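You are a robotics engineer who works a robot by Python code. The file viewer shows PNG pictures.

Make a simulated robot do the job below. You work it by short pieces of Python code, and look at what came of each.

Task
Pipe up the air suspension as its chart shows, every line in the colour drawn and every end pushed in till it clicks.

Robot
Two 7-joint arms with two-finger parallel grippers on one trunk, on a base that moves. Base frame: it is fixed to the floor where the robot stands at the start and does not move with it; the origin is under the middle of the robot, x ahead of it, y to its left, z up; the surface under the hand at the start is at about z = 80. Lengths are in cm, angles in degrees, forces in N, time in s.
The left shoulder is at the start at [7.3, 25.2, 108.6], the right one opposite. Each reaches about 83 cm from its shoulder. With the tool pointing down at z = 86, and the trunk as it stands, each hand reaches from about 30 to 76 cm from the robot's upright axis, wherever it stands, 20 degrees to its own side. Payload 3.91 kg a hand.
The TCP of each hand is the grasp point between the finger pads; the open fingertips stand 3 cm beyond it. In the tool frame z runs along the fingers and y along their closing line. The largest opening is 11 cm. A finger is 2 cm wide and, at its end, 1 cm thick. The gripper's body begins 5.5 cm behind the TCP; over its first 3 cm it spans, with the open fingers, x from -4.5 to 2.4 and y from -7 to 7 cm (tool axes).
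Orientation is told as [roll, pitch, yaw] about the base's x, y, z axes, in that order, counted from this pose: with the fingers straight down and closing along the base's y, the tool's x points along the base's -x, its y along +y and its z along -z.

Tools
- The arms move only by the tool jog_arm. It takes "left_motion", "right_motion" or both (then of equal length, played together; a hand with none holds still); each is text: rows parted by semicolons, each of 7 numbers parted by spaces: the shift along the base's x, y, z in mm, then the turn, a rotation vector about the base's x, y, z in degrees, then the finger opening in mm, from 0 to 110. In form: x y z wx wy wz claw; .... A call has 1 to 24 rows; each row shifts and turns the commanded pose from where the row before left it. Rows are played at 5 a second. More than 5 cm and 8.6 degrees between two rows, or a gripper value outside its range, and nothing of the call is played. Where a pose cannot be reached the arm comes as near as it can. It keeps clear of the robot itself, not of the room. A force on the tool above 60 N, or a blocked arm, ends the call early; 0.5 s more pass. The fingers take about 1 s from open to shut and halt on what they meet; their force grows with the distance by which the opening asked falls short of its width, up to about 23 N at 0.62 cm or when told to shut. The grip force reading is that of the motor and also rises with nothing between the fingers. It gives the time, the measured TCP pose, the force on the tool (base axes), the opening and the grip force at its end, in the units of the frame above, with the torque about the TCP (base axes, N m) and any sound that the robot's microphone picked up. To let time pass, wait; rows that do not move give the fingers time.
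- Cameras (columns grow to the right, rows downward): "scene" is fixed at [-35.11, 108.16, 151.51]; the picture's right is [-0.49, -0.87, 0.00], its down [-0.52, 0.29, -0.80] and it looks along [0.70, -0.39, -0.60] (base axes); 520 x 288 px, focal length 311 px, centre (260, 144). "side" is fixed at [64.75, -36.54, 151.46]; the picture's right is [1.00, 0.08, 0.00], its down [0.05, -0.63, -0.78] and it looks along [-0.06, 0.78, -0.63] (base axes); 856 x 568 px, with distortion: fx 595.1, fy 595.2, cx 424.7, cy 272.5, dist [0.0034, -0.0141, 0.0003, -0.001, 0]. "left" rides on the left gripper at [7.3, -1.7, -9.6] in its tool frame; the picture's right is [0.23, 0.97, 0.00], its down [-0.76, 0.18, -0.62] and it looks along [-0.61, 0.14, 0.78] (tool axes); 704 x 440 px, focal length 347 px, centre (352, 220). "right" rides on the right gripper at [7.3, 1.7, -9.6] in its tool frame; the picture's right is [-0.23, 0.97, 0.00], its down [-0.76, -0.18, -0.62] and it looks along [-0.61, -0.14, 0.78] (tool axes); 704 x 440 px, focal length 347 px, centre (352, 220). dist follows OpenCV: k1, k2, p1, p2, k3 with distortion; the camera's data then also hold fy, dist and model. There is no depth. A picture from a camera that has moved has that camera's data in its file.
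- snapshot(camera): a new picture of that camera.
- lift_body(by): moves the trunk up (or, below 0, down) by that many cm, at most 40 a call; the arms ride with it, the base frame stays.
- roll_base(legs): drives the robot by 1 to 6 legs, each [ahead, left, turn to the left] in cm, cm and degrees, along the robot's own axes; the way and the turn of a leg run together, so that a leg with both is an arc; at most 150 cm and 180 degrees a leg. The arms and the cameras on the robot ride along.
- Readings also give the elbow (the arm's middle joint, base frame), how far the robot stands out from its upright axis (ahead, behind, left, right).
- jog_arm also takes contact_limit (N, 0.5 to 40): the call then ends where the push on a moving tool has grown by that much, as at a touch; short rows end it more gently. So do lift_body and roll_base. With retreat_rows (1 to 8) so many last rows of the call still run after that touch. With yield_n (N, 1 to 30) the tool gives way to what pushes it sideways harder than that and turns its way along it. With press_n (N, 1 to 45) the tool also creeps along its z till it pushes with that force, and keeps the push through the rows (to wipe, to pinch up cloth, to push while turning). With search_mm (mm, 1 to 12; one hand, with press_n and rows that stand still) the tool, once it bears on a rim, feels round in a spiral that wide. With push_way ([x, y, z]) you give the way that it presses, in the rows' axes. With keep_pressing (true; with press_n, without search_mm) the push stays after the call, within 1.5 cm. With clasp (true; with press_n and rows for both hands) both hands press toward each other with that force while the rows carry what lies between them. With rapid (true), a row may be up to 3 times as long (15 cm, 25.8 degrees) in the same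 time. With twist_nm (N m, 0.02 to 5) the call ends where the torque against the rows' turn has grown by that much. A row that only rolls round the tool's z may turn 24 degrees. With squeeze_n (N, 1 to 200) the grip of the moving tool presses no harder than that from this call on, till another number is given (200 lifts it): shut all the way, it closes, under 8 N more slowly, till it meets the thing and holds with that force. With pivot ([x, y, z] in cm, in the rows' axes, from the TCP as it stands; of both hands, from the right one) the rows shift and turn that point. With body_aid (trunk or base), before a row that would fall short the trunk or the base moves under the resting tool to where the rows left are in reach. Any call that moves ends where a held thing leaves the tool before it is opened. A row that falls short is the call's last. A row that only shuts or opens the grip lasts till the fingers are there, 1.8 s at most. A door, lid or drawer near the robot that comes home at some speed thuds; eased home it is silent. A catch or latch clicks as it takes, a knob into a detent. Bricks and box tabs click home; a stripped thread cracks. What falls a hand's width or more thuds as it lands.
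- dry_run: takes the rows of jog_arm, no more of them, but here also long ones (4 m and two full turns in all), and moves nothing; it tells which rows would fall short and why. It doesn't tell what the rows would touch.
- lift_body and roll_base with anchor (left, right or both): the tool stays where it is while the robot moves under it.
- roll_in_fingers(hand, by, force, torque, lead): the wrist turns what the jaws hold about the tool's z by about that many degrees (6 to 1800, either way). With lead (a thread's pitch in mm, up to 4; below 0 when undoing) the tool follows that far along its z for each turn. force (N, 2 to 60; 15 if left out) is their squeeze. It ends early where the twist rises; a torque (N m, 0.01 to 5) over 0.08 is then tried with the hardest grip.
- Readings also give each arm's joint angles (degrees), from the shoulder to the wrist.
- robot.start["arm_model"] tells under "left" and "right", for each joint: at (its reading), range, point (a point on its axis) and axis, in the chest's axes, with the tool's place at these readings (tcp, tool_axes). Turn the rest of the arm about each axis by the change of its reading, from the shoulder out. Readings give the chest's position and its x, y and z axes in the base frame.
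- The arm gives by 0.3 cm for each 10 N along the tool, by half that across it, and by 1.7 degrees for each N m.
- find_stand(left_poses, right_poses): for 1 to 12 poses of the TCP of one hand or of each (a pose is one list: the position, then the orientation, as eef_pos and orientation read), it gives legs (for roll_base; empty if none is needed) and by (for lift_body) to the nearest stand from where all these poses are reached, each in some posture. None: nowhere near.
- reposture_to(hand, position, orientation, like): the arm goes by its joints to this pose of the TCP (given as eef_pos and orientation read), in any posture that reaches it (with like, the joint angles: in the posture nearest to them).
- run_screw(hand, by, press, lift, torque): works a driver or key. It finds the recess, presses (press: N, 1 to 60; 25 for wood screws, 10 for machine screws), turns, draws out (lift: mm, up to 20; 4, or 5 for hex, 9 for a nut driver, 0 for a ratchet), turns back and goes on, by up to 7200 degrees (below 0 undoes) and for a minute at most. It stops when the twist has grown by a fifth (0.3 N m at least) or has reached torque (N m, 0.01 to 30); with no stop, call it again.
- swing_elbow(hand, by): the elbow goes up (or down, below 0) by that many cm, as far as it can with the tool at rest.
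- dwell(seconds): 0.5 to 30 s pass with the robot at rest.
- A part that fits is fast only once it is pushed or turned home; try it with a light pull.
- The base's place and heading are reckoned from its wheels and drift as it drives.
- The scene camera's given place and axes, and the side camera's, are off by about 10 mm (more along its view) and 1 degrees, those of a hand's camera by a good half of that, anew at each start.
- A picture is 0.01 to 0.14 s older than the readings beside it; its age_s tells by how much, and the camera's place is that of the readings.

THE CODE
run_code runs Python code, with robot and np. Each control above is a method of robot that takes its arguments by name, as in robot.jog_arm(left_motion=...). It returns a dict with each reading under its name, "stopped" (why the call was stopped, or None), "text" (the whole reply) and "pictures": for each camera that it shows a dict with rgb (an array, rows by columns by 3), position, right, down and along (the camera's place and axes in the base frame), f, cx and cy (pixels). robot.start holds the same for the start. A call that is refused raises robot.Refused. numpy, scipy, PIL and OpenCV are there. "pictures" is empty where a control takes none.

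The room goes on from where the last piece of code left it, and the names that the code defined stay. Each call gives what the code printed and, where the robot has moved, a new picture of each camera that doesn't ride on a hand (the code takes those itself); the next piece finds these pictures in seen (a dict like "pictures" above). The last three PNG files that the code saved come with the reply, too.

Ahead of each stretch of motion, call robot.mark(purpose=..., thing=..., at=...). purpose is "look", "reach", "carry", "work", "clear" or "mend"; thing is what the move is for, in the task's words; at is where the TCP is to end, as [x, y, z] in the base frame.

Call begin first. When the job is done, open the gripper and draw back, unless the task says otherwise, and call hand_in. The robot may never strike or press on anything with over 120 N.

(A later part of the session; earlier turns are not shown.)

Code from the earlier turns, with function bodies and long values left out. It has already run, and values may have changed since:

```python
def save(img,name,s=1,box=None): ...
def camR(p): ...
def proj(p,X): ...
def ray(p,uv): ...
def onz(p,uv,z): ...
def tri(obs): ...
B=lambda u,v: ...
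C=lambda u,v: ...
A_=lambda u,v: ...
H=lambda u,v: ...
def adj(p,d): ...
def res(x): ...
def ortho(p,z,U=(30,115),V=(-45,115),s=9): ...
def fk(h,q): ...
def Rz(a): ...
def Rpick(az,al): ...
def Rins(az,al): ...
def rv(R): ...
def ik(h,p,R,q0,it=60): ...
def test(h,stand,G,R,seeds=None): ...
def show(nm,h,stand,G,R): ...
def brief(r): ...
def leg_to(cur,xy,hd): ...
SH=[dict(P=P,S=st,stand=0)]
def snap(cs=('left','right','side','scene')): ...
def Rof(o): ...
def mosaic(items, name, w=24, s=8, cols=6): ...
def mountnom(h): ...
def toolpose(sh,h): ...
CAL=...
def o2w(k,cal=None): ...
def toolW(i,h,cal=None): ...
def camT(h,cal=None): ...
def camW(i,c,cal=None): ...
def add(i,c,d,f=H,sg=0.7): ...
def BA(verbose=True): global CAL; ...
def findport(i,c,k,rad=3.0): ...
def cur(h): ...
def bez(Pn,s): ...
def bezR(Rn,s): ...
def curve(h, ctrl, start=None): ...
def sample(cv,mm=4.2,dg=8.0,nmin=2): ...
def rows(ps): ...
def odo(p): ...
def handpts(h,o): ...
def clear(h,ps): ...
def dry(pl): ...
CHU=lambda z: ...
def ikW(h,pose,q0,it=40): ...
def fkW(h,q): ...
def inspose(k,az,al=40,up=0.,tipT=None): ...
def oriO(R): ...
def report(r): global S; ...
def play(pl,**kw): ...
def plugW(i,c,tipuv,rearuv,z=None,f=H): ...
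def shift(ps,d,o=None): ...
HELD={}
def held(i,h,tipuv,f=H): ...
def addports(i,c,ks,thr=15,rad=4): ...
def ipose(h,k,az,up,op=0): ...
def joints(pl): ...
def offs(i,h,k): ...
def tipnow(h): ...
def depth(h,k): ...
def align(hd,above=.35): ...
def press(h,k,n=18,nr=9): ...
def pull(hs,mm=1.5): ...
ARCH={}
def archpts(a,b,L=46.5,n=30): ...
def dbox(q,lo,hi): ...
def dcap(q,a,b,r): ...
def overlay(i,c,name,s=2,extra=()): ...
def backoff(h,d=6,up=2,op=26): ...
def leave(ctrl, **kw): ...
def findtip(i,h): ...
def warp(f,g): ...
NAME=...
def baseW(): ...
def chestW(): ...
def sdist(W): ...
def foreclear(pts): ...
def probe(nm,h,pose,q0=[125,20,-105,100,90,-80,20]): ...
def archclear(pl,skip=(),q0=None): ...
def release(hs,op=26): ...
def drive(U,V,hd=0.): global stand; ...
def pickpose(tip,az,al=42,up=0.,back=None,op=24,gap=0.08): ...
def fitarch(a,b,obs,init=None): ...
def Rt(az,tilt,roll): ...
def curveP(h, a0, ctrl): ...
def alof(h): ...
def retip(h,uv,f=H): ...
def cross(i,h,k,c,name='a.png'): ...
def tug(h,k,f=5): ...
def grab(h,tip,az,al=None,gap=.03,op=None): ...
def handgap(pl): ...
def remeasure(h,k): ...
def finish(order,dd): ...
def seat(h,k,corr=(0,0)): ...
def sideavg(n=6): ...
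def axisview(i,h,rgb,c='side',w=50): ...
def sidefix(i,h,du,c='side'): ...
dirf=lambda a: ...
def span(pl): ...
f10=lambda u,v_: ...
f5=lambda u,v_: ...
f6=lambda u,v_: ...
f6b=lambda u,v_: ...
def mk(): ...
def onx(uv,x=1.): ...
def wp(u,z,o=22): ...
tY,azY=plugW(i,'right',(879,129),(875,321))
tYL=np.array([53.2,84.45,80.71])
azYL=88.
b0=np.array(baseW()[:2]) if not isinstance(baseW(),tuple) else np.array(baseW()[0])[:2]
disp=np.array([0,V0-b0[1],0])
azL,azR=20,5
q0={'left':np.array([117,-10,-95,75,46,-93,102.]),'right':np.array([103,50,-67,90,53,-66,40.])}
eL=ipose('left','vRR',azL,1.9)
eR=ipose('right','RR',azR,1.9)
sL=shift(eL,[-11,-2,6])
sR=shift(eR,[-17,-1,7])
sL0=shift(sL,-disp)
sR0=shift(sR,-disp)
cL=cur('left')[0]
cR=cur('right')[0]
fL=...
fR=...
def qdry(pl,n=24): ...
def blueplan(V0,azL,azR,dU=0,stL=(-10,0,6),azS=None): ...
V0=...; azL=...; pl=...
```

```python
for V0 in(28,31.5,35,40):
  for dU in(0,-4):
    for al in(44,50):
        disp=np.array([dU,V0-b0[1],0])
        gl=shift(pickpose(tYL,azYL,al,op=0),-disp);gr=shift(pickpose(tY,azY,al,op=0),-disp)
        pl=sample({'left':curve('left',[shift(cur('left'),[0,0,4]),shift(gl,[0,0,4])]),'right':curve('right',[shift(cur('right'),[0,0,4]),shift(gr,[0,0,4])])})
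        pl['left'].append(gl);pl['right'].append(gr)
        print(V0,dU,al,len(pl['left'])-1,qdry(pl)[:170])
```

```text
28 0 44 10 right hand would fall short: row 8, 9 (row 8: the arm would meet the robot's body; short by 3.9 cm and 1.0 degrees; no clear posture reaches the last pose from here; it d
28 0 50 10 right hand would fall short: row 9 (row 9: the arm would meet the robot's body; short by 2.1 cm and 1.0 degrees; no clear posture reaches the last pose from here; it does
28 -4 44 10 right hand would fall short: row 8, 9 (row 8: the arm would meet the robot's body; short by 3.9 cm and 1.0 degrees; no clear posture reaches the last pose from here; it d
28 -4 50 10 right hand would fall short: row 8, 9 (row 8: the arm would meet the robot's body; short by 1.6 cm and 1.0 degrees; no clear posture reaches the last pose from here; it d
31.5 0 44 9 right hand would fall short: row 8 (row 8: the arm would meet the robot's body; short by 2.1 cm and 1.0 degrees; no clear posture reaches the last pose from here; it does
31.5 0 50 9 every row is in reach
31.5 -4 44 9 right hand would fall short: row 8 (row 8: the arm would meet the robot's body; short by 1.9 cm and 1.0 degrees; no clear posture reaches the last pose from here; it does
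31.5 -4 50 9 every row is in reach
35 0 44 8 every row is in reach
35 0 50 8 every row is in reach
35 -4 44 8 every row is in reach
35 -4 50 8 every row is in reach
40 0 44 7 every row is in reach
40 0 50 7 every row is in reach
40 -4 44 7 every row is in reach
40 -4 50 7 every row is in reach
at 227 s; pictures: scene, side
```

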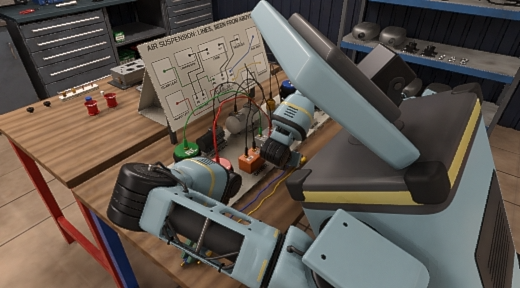

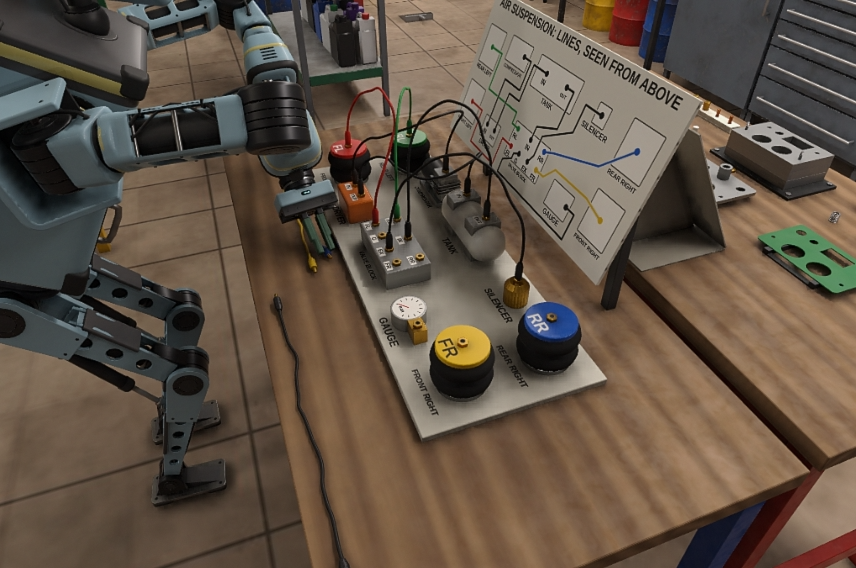

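```python
V0=31.7;azL=12
pl,ext=blueplan(V0,azL,5,azS=0,stL=(-10,1,6))
r=dry(pl);archclear(pl);handgap(pl);span(pl);print(qdry({h:pl[h]+ext[h] for h in pl})[:200]);print(pl['left'][-1][0],pl['right'][-1][0])
disp=np.array([0,V0-b0[1],0])
for h in pl:
    p,R,o=pl[h][-1];m=[]
    for s in np.linspace(0,1,16):
        m.append(min((float(dbox((W-p-s*disp)@R,[-1,-2.2,-5.5],[1,2.2,4.7]).min()),nm) for nm,W in ARCH.items()))
    print(h,'drive',min(m),clear(h,[shift(pl[h][-1],s*disp) for s in np.linspace(0,1,16)]))
if 'every row' in r['text']:
    robot.mark(purpose='carry',thing='blue line to valve RR and the rear-right spring',at=odo(pl['left'][-1][0]))
    r=play(pl);snap(['left','right']);i=len(SH)-1
    save(SH[i]['P']['left']['rgb'],'a.png',2);save(SH[i]['P']['right']['rgb'],'b.png',2)
```

```text
left 18 rows {'fing': (0.1, 'table', 0), 'body': (3.1, 'table', 0), 'cam': (13.6, 'table', 0), 'wrist': (5.1, 'FL', 0)}
right 18 rows {'fing': (0.3, 'table', 0), 'body': (1.4, 'dryer', 0), 'cam': (10.7, 'dryer', 0), 'wrist': (6.2, 'dryer', 0)}
every row is in reach
left q [136  -3 -96 103  63 -92 108] margin (10, 1) q2max 18 err 0.0 fore (7.4, 'FL', 0) {'A3': (5.7, 'fing', 18)}
right q [113  84 -67 127  72 -70  41] margin (7, 8) q2max 84 err 0.0 fore (9.1, 'dryer', 0) {'A2': (4.6, 'body', 0), 'A4': (4.1, 'fing', 18), 'A3': (5.7, 'body', 0)}
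gap between arms [8, 8, 8, 8, 8, 9, 9, 10, 10, 11, 12, 12, 13, 14, 13, 13, 12, 12, 12]
span [46, 45, 44, 43, 42, 40, 39, 38, 37, 36, 35, 34, 33, 32, 31, 30, 29, 29, 28]
every row is in reach
[59.09 51.1  97.92] [ 61.69  23.01 102.03]
left drive (3.878611037976671, 'R') {'fing': (8.1, 'FL', 0), 'body': (14.9, 'FL', 0), 'cam': (17.6, 'table', 15), 'wrist': (21.7, 'FL', 0)}
right drive (2.6883101610947593, 'A4') {'fing': (9.6, 'FR', 15), 'body': (16.5, 'FR', 10), 'cam': (18.8, 'FR', 14), 'wrist': (22.8, 'FR', 13)}
t 231.2 stopped: None ["left joints allow a turn about the tool's z of: [250.0, -80.0]", "right joints allow a turn about the tool's z of: [130.0, -210.0]"]
  left [59.06 51.02 97.88] F [ 0.25  0.33 -0.7 ] w 1.17 g 23.5 q [ 145   -5 -104  103   70  -82  112]
  right [ 61.73  22.95 101.84] F [-0.13  0.71 -0.1 ] w 1.13 g 23.0 q [142  84 -99 127  73 -66  42]
shot 61
at 231 s; pictures: scene, side, a.png, b.png
```

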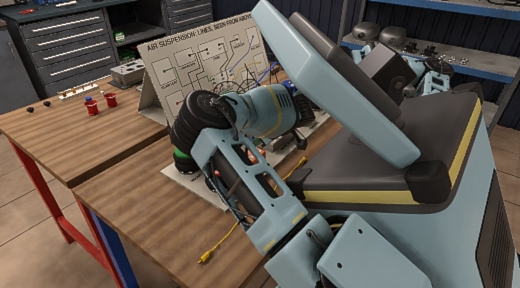

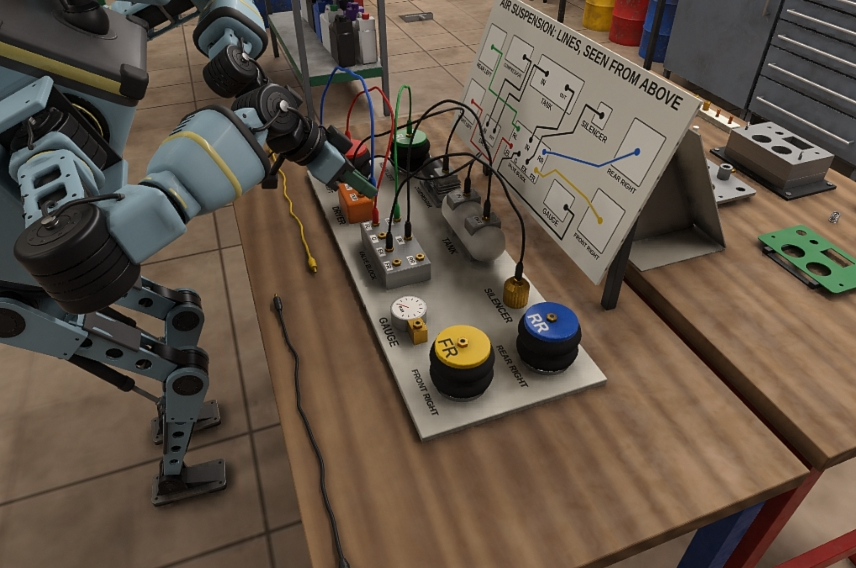

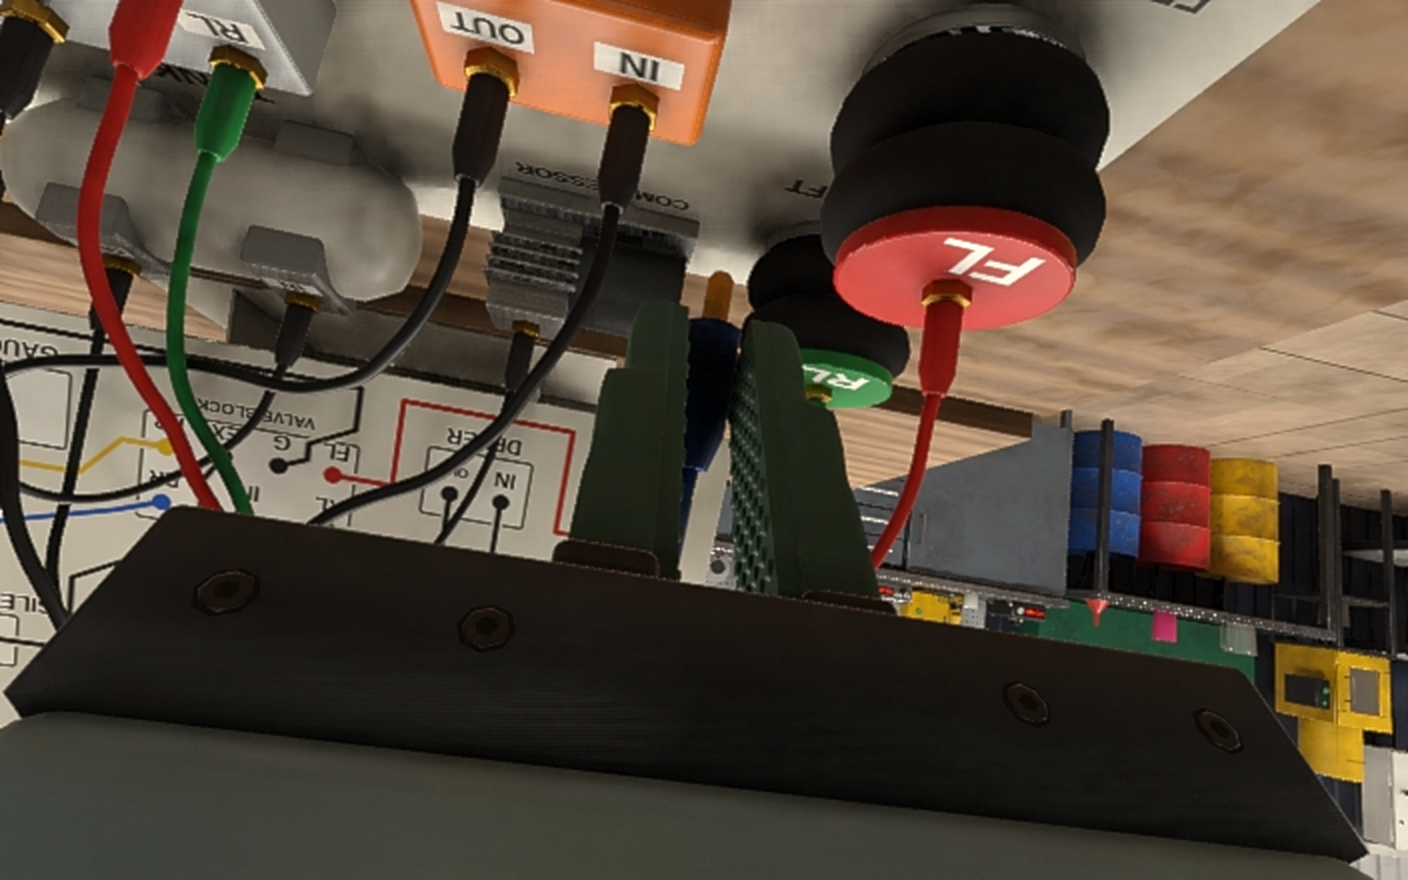

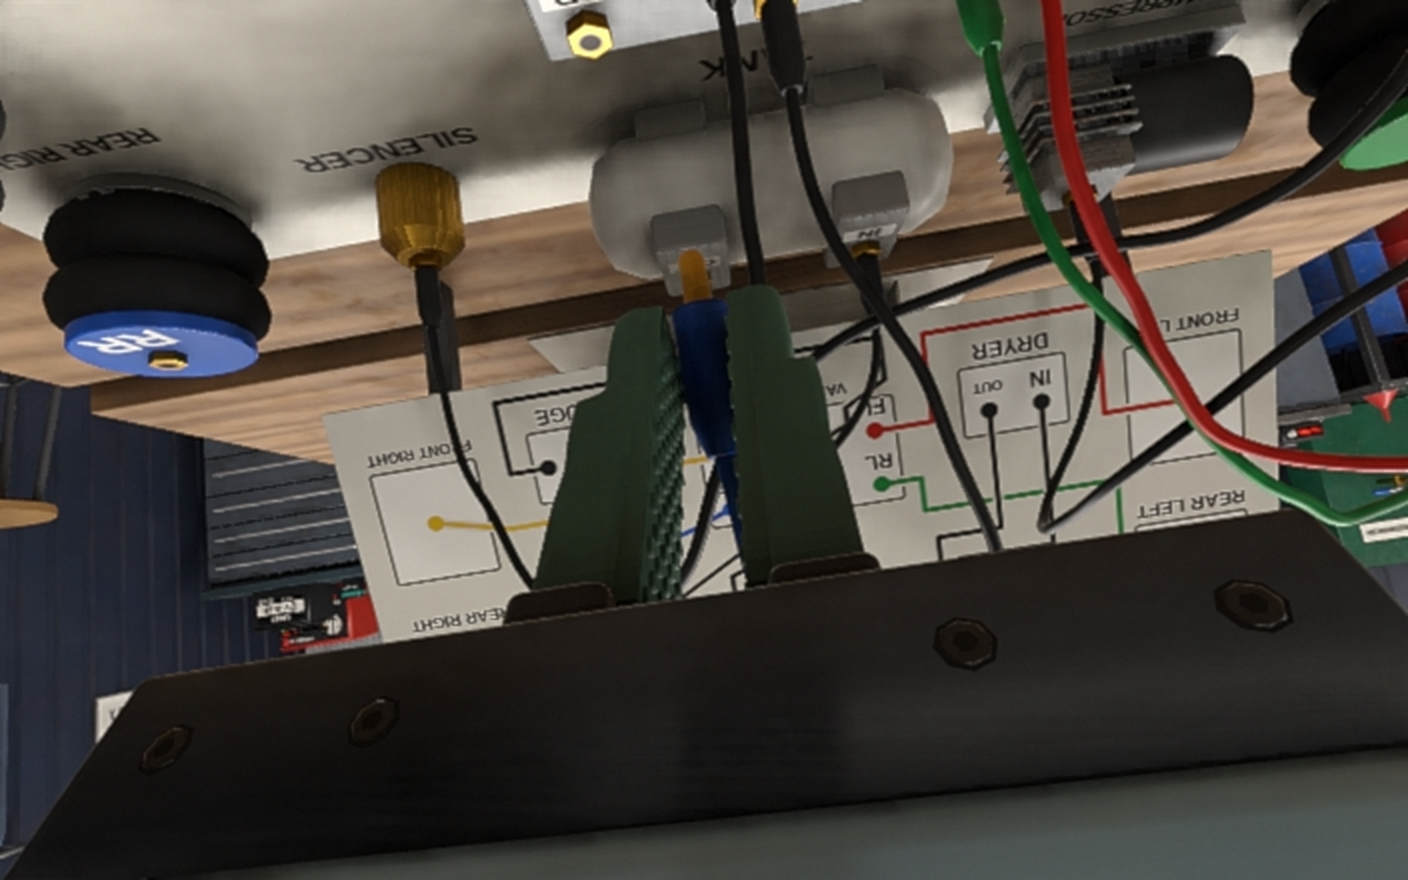

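```python
robot.mark(purpose='carry',thing='blue line to valve RR and the rear-right spring',at=odo(cur('left')[0]+disp))
r=drive(11.5,V0)
snap();i=len(SH)-1
save(SH[i]['P']['left']['rgb'],'a.png',2);save(SH[i]['P']['right']['rgb'],'b.png',2)
for c in('left','right'):
    q=camW(i,c);print(c,{k:np.round(proj(q,CAL['X'][k])[0]*2) for k in('vRR','vFR','vG','gauge','RR','FR')})
```

```text
t 234.4 stopped: None []
  left [58.79 21.94 97.92] F [-0.92 -1.35 -0.1 ] w 1.16 g 23.0 q [ 145   -5 -104  103   70  -82  112]
  right [ 61.22  -6.16 101.76] F [0.66 0.26 0.9 ] w 1.13 g 22.9 q [142  84 -99 128  72 -66  43]
(array([11.25, 31.9 ]), np.float64(-0.12140633050389604))
shot 62
left {'vRR': array([673., 186.]), 'vFR': array([688., 115.]), 'vG': array([939., 176.]), 'gauge': array([185., -80.]), 'RR': array([118., 263.]), 'FR': array([-209.,   57.])}
right {'vRR': array([1438., -114.]), 'vFR': array([1592., -266.]), 'vG': array([1938., -340.]), 'gauge': array([1051., -240.]), 'RR': array([719., 272.]), 'FR': array([693.,  85.])}
at 234 s; pictures: scene, side, a.png, b.png
```

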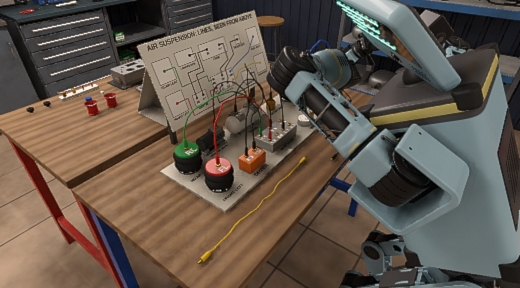

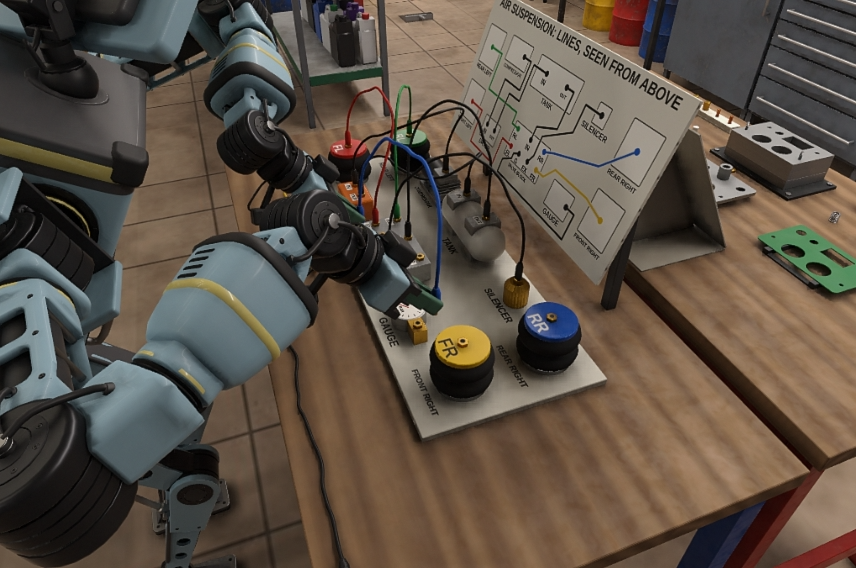

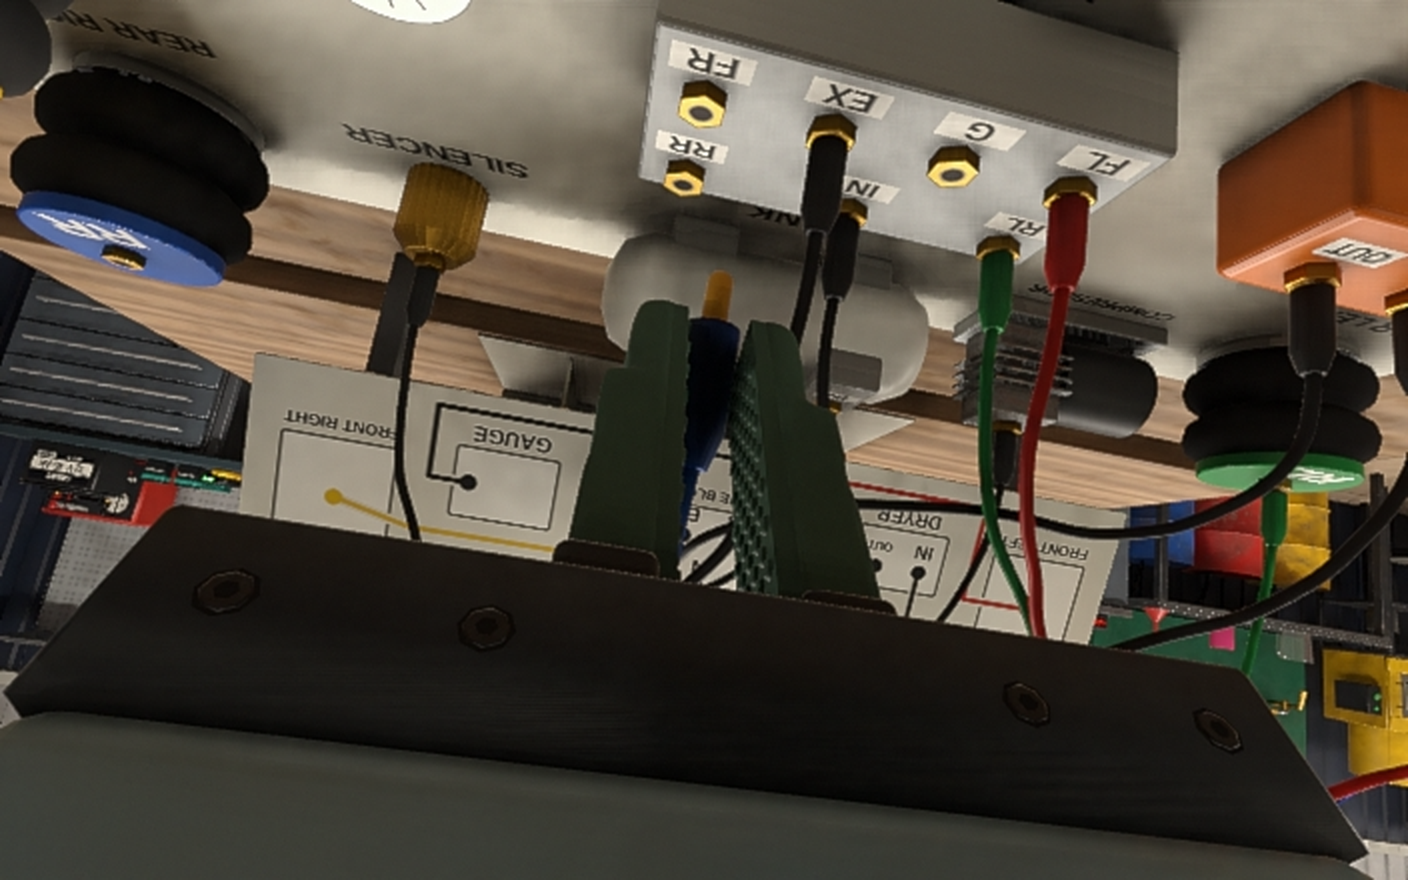

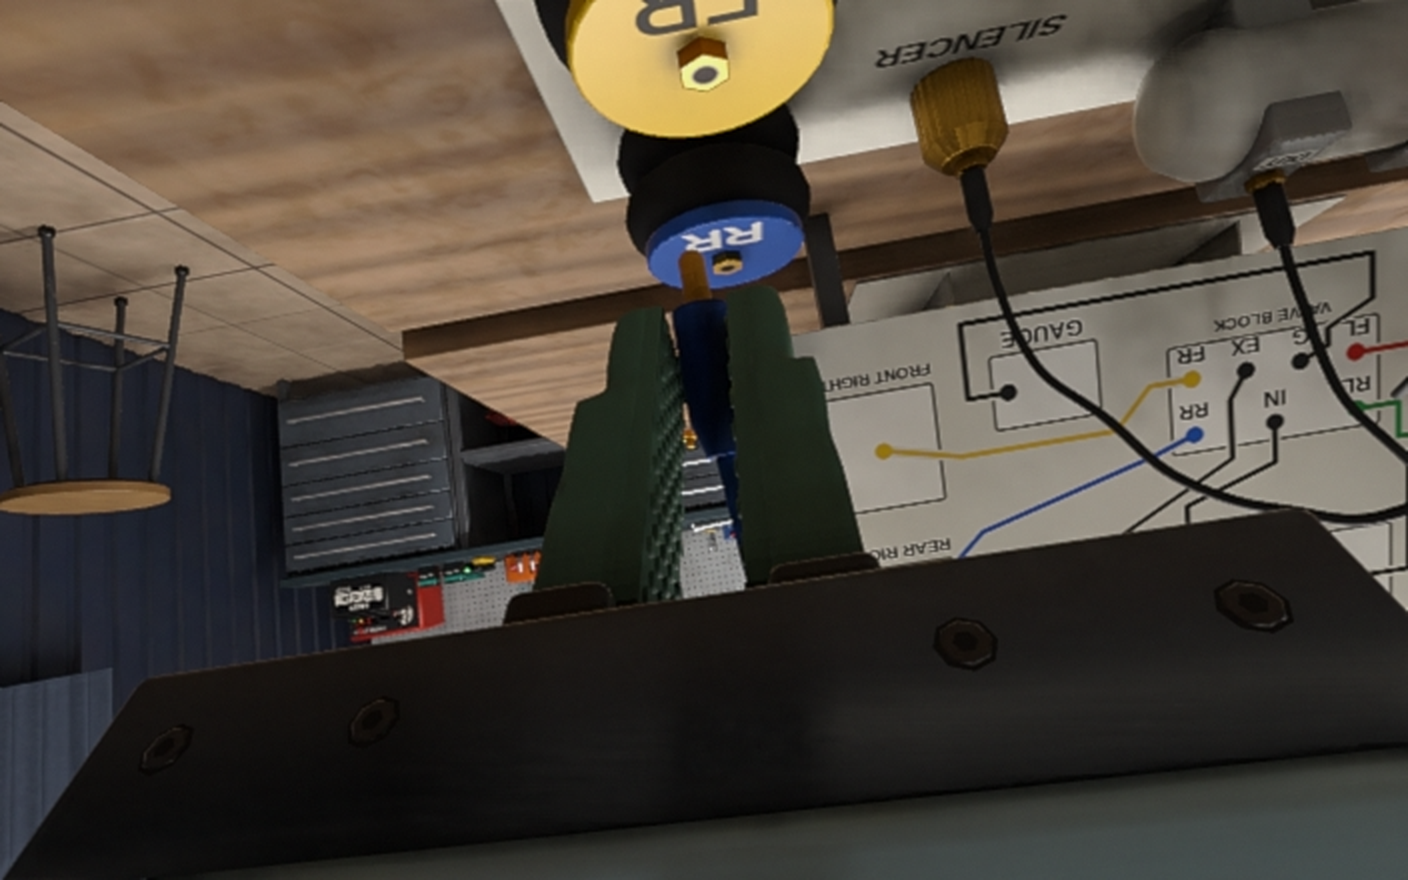

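```python
i=62
add(i,'left',{'vFR':(701,113),'vRR':(683,183),'vG':(952,173),'RR':(122,262)},sg=.6);add(i,'right',{'FR':(705,73),'RR':(728,265)},sg=.6)
addports(i,'left',[],rad=2)
BA(False);print(baseW())
addports(i,'left',['vFR','vRR','vG'],rad=2);addports(i,'right',['FR'],rad=2);BA(False);print(baseW())
cL=cur('left');cR=cur('right')
for azL in(10,14,18):
    eL=ipose('left','vRR',azL,1.9);eR=ipose('right','RR',3,1.9)
    pl=sample({'left':curve('left',[(cL[0]+[3,-3,-1],Rins(azL*.3,alof('left')),0),shift(eL,[-2.5,-1.5,3.5]),eL]),'right':curve('right',[shift(cR,[7,0,1]),shift(eR,[-3,0,5]),eR])},mm=2.6)
    print(azL,qdry({h:pl[h]+[shift(pl[h][-1],[0,0,-3.3])] for h in pl})[:200]);archclear(pl)
dry(pl);handgap(pl);span(pl)
```

```text
(array([11.51, 31.42]), np.float64(-0.03527596265263577))
62 left vFR score 101 off [0.1 0.9]
62 left vRR score 101 off [0.  0.7]
62 left vG score 99 off [-0.1  1.1]
62 right FR score 87 off [0.1 1.2]
(array([11.45, 31.37]), np.float64(0.0019210677807863785))
10 every row is in reach
left q [122  -9 -96  77  51 -90  98] margin (13, 7) q2max 0 err 0.0 fore (15.4, 'valve', 9) {'A1': (4.3, 'body', 9), 'A2': (5.8, 'body', 9), 'A4': (0.1, 'body', 9)}
right q [109  54 -70  87  62 -63  31] margin (16, 0) q2max 84 err 0.0 fore (12.1, 'FR', 9) {}
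14 every row is in reach
left q [122 -11 -97  74  52 -91 101] margin (12, 6) q2max 0 err 0.0 fore (15.5, 'valve', 9) {'A1': (4.5, 'fing', 9), 'A4': (0.3, 'body', 9)}
right q [109  54 -70  87  62 -63  31] margin (16, 0) q2max 84 err 0.0 fore (12.1, 'FR', 9) {}
18 every row is in reach
left q [122 -13 -97  71  53 -93 103] margin (10, 7) q2max 0 err 0.0 fore (15.5, 'valve', 9) {'A1': (4.5, 'fing', 9), 'A4': (0.5, 'body', 9)}
right q [109  54 -70  87  62 -63  31] margin (16, 0) q2max 84 err 0.0 fore (12.1, 'FR', 9) {}
left 9 rows {'fing': (3.4, 'valve', 9), 'body': (8.8, 'valve', 9), 'cam': (8.4, 'gauge', 9), 'wrist': (13.6, 'valve', 9)}
right 9 rows {'fing': (3.5, 'RR', 9), 'body': (9.1, 'FR', 9), 'cam': (6.0, 'FR', 9), 'wrist': (12.4, 'FR', 9)}
every row is in reach
gap between arms [12, 12, 11, 11, 10, 10, 10, 11, 11, 11]
span [28, 28, 27, 27, 27, 27, 27, 28, 28, 29]
at 234 s; pictures: scene, side
```

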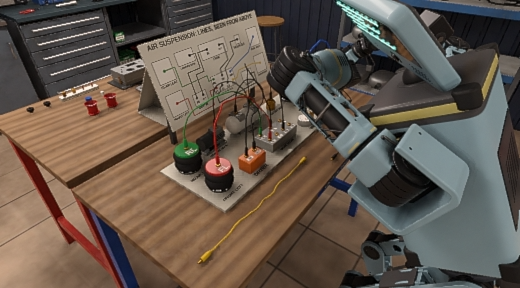

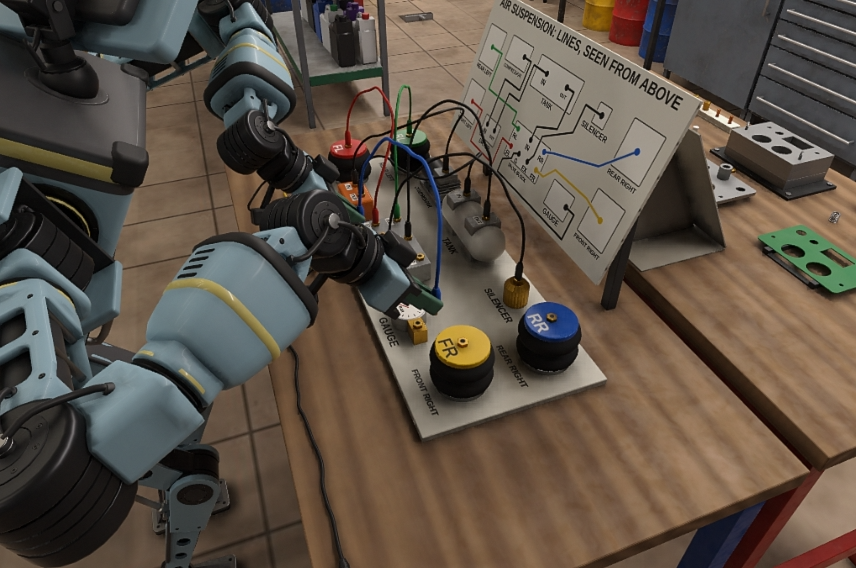

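```python
azL=16
eL=ipose('left','vRR',azL,1.9);eR=ipose('right','RR',3,1.9)
pl=sample({'left':curve('left',[(cL[0]+[3,-3,-1],Rins(azL*.3,alof('left')),0),shift(eL,[-2.5,-1.5,3.5]),eL]),'right':curve('right',[shift(cR,[7,0,1]),shift(eR,[-3,0,5]),eR])},mm=2.6)
assert 'every row' in qdry(pl)
robot.mark(purpose='carry',thing='blue line to valve RR and the rear-right spring',at=odo(eL[0]))
r=play(pl);snap();i=len(SH)-1
save(SH[i]['P']['left']['rgb'],'a.png',2);save(SH[i]['P']['right']['rgb'],'b.png',2)
addports(i,'left',['vRR','vFR']);addports(i,'right',['RR']);BA(False)
dL=offs(i,'left','vRR');dR=offs(i,'right','RR')
av=sideavg(8);it=[]
for h,k in (('left','vRR'),('right','RR')):
    lab,_,c,m=cross(i,h,k,'side');it.append((lab,av,c,m+axisview(i,h,av)[3][1:4]))
mosaic(it,'c.png',w=48,s=14,cols=2)
```

```text
t 236.7 stopped: None ["left joints allow a turn about the tool's z of: [10.0, -90.0]", "right joints allow a turn about the tool's z of: [140.0, -210.0]"]
  left [69.26 20.29 91.98] F [ 0.57  0.3  -0.8 ] w 1.16 g 23.6 q [ 127  -13 -103   73   60  -87  105]
  right [80.84 -5.18 96.03] F [ 0.08  0.18 -0.1 ] w 1.13 g 22.8 q [ 130   55 -101   87   71  -51   38]
shot 63
63 left vRR score 103 off [-0.2 -0.8]
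63 left vFR score 81 off [-0.6 -1.3]
63 right RR score 112 off [-3.3  1.7]
left vRR port [71.21 20.71 85.86] seen [71.21 20.72 85.86] tip [71.31 20.88 87.78] delta [-0.1  -0.16 -1.92] axis [ 0. -0. -1.]
right RR port [82.92 -5.19 89.79] seen [82.92 -5.2  89.79] tip [83.09 -5.06 91.76] delta [-0.17 -0.13 -1.97] axis [ 0. -0. -1.]
at 237 s; pictures: scene, side, a.png, b.png, c.png
```

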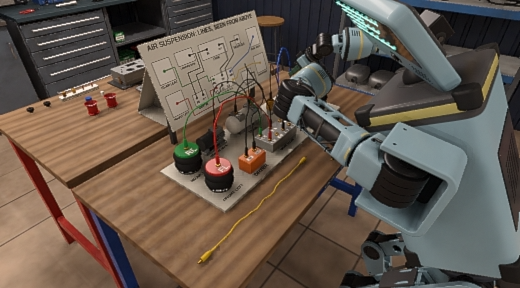

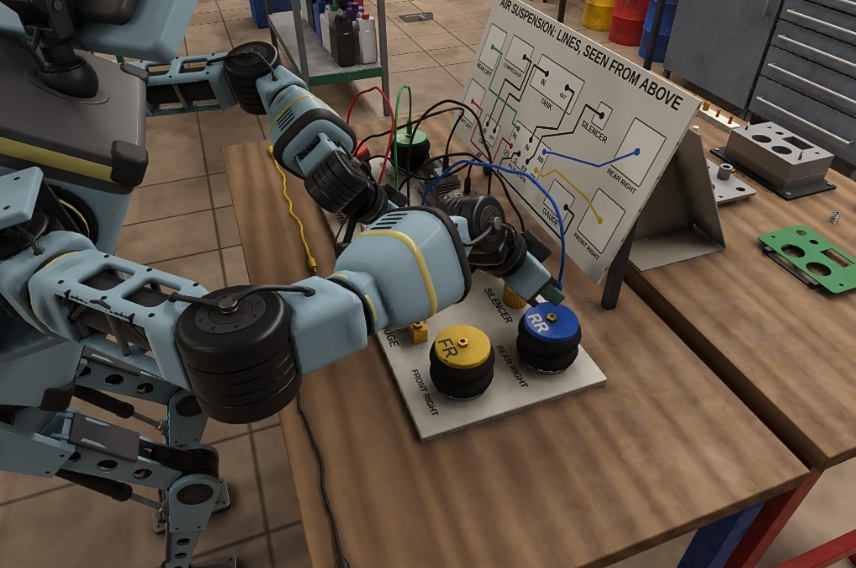

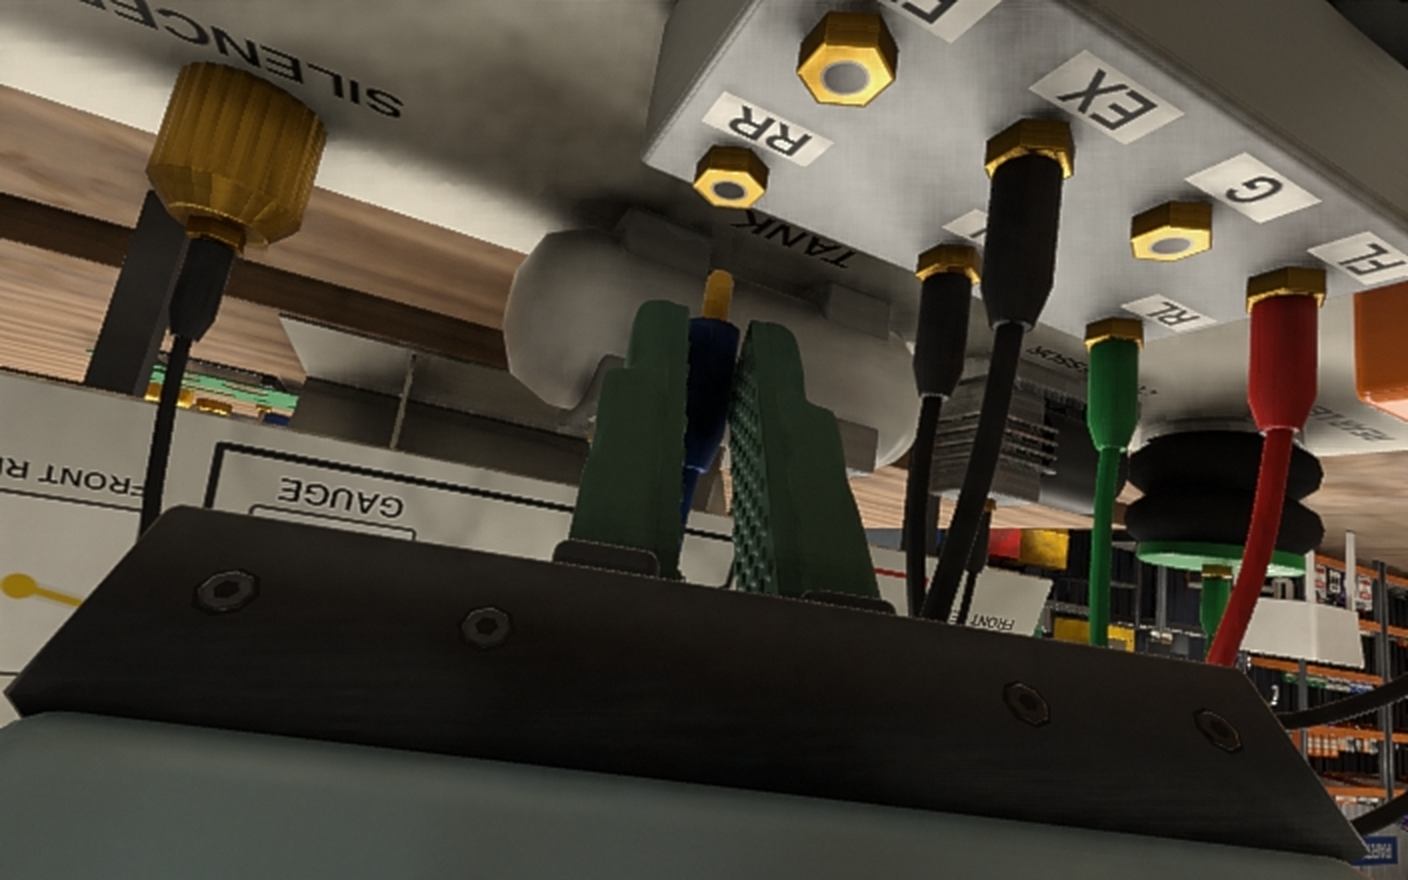

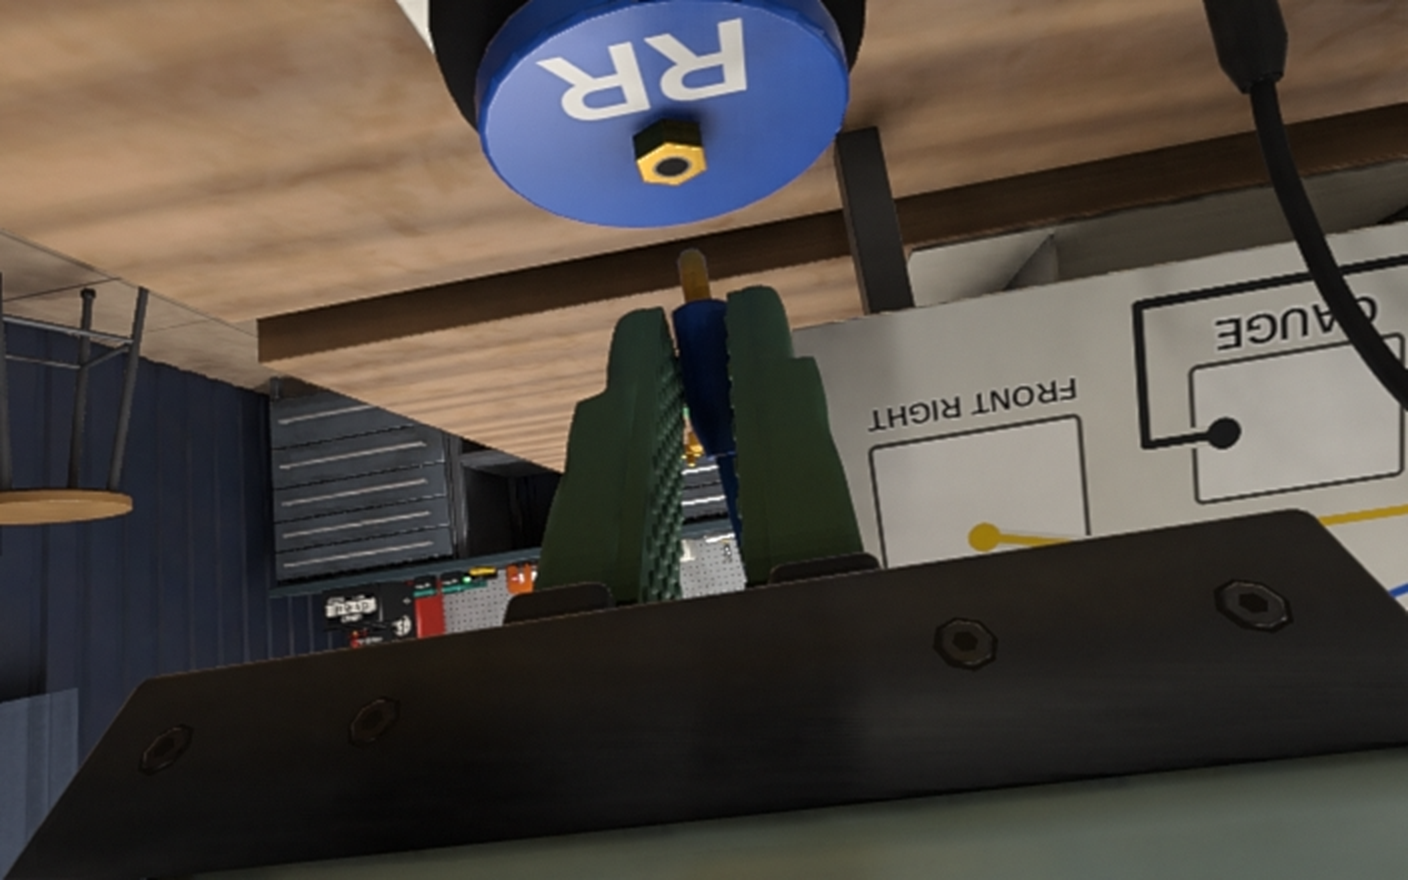

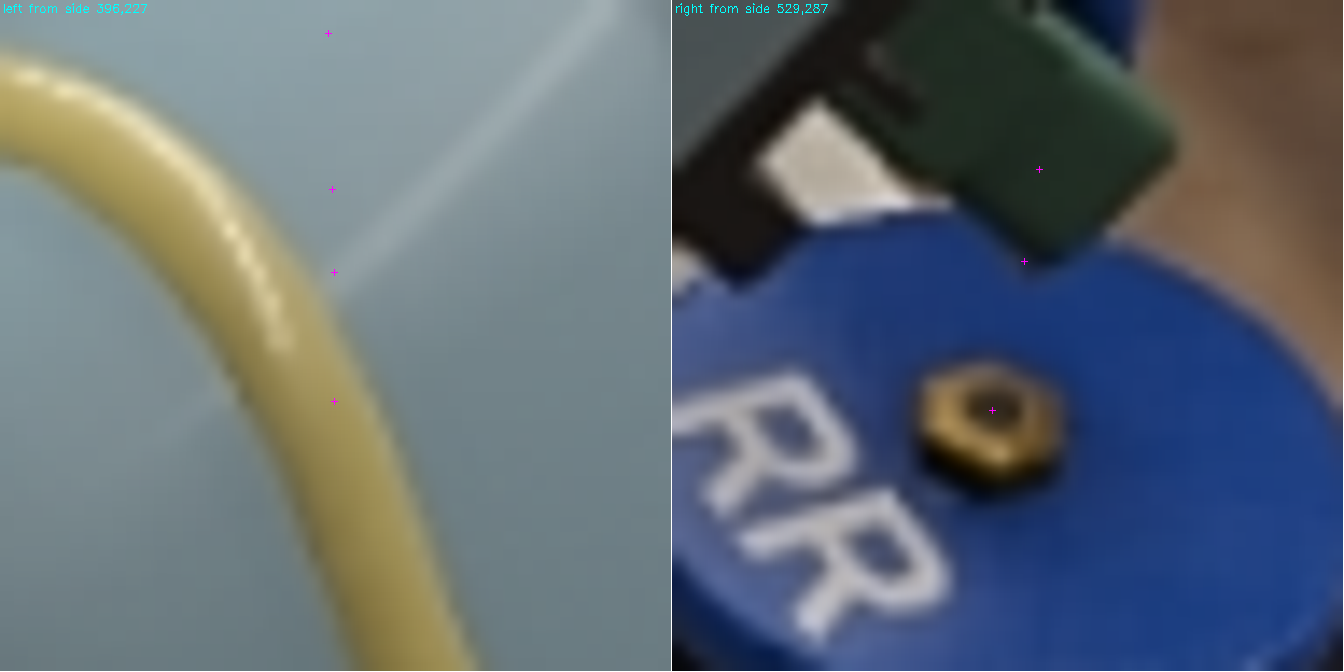

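```python
it=[axisview(62,'left',SH[62]['P']['side']['rgb']),axisview(62,'right',SH[62]['P']['side']['rgb']),axisview(63,'right',av)]
mosaic(it,'a.png',w=56,s=8,cols=3)
q=camW(63,'left');p,R=toolW(63,'right');print(proj(q,p+R@HELD['right']['tip']))
q=camW(63,'right');p,R=toolW(63,'left');print(proj(q,p+R@HELD['left']['tip']))
for h in('left','right'):
    qt=camT(h);print(h,[np.round(proj(qt,HELD[h]['tip']-s*HELD[h]['d'])[0]*2) for s in(0,1.3,4.55)])
```

```text
[[-287.08  123.16]]
[[ 3983.66 -1946.61]]
left [array([721., 272.]), array([712., 326.]), array([689., 469.])]
right [array([692., 252.]), array([701., 308.]), array([723., 455.])]
at 237 s; pictures: a.png
```

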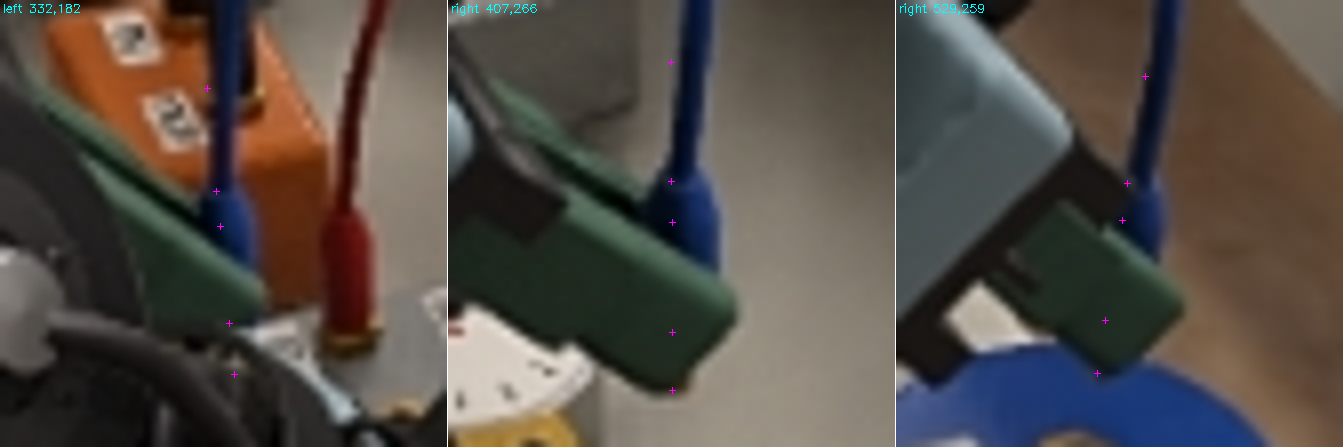

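```python
sidefix(63,'right',.5);dR=offs(63,'right','RR')
NAME.setdefault('RR','the rear-right spring');NAME.setdefault('vRR','valve RR')
ok=finish([('right','RR'),('left','vRR')],{'left':dL,'right':dR});print(ok)
snap();i=len(SH)-1
save(SH[i]['P']['left']['rgb'],'a.png',2);save(SH[i]['P']['right']['rgb'],'b.png',2)
```

```text
sidefix right 0.1
right RR port [82.92 -5.19 89.79] seen [82.92 -5.2  89.79] tip [83.18 -5.07 91.72] delta [-0.26 -0.13 -1.93] axis [ 0. -0. -1.]
t 237.6 stopped: None ["left joints allow a turn about the tool's z of: [10.0, -90.0]", "right joints allow a turn about the tool's z of: [140.0, -210.0]"]
  left [69.01 20.14 90.55] F [0.58 0.08 0.1 ] w 1.16 g 23.4 q [ 126  -13 -104   72   59  -87  106]
  right [80.47 -5.13 94.61] F [-0.24  0.21  0.1 ] w 1.13 g 22.7 q [ 128   55 -101   88   69  -50   39]
shot 64
  remeasure right RR score 88 by reading [ 0.07 -0.07 -0.45] corr [ 0.04 -0.03]
t 240.1 stopped: None ["right joints allow a turn about the tool's z of: [140.0, -220.0]", 'heard: snap']
  left [68.86 20.14 90.59] F [ 0.38  0.38 -0.1 ] w 1.16 g 22.5 q [ 126  -13 -104   72   59  -87  106]
  right [80.55 -5.21 92.6 ] F [-1.33 -2.8  21.9 ] w 1.13 g 23.2 q [ 125   56 -101   88   66  -47   41]
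  tip - port RR [ 0.1   0.09 -1.49]
  mean F [-0.7, -1.76, 12.41]
  SNAP
t 241.2 stopped: None ["right joints allow a turn about the tool's z of: [140.0, -220.0]"]
  left [69.12 20.07 90.52] F [-0.13 -0.05  0.  ] w 1.16 g 22.8 q [ 126  -13 -104   72   59  -87  106]
  right [80.67 -5.18 92.9 ] F [ 3.42  1.35 -4.5 ] w 1.13 g 23.1 q [ 126   55 -100   87   68  -49   39]
  tip - port RR [ 0.06  0.1  -1.27]
  PULL -5.05 held
shot 65
  remeasure left vRR score 93 by reading [ 0.07 -0.02 -0.56] corr [0.03 0.04]
t 243.8 stopped: None ["left joints allow a turn about the tool's z of: [10.0, -90.0]", 'heard: snap']
  left [68.95 20.08 88.57] F [-1.93  1.82 20.  ] w 1.16 g 22.7 q [ 124  -14 -106   72   56  -86  108]
  right [80.48 -5.2  92.79] F [ 5.38  2.35 -6.4 ] w 1.13 g 22.9 q [ 126   55 -100   87   68  -49   39]
  tip - port vRR [-0.1  -0.04 -1.4 ]
  mean F [-2.3, 0.03, 13.21]
  SNAP
t 245.0 stopped: None ["left joints allow a turn about the tool's z of: [10.0, -90.0]"]
  left [69.03 19.99 88.71] F [-1.38  1.58 -8.2 ] w 1.16 g 22.9 q [ 124  -14 -104   71   57  -87  106]
  right [80.5  -5.21 92.81] F [-0.23  3.48 -9.1 ] w 1.13 g 23.3 q [ 126   55 -100   87   69  -49   39]
  tip - port vRR [-0.16 -0.15 -1.33]
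  PULL -6.78 held
True
shot 66
at 245 s; pictures: scene, side, a.png, b.png
```

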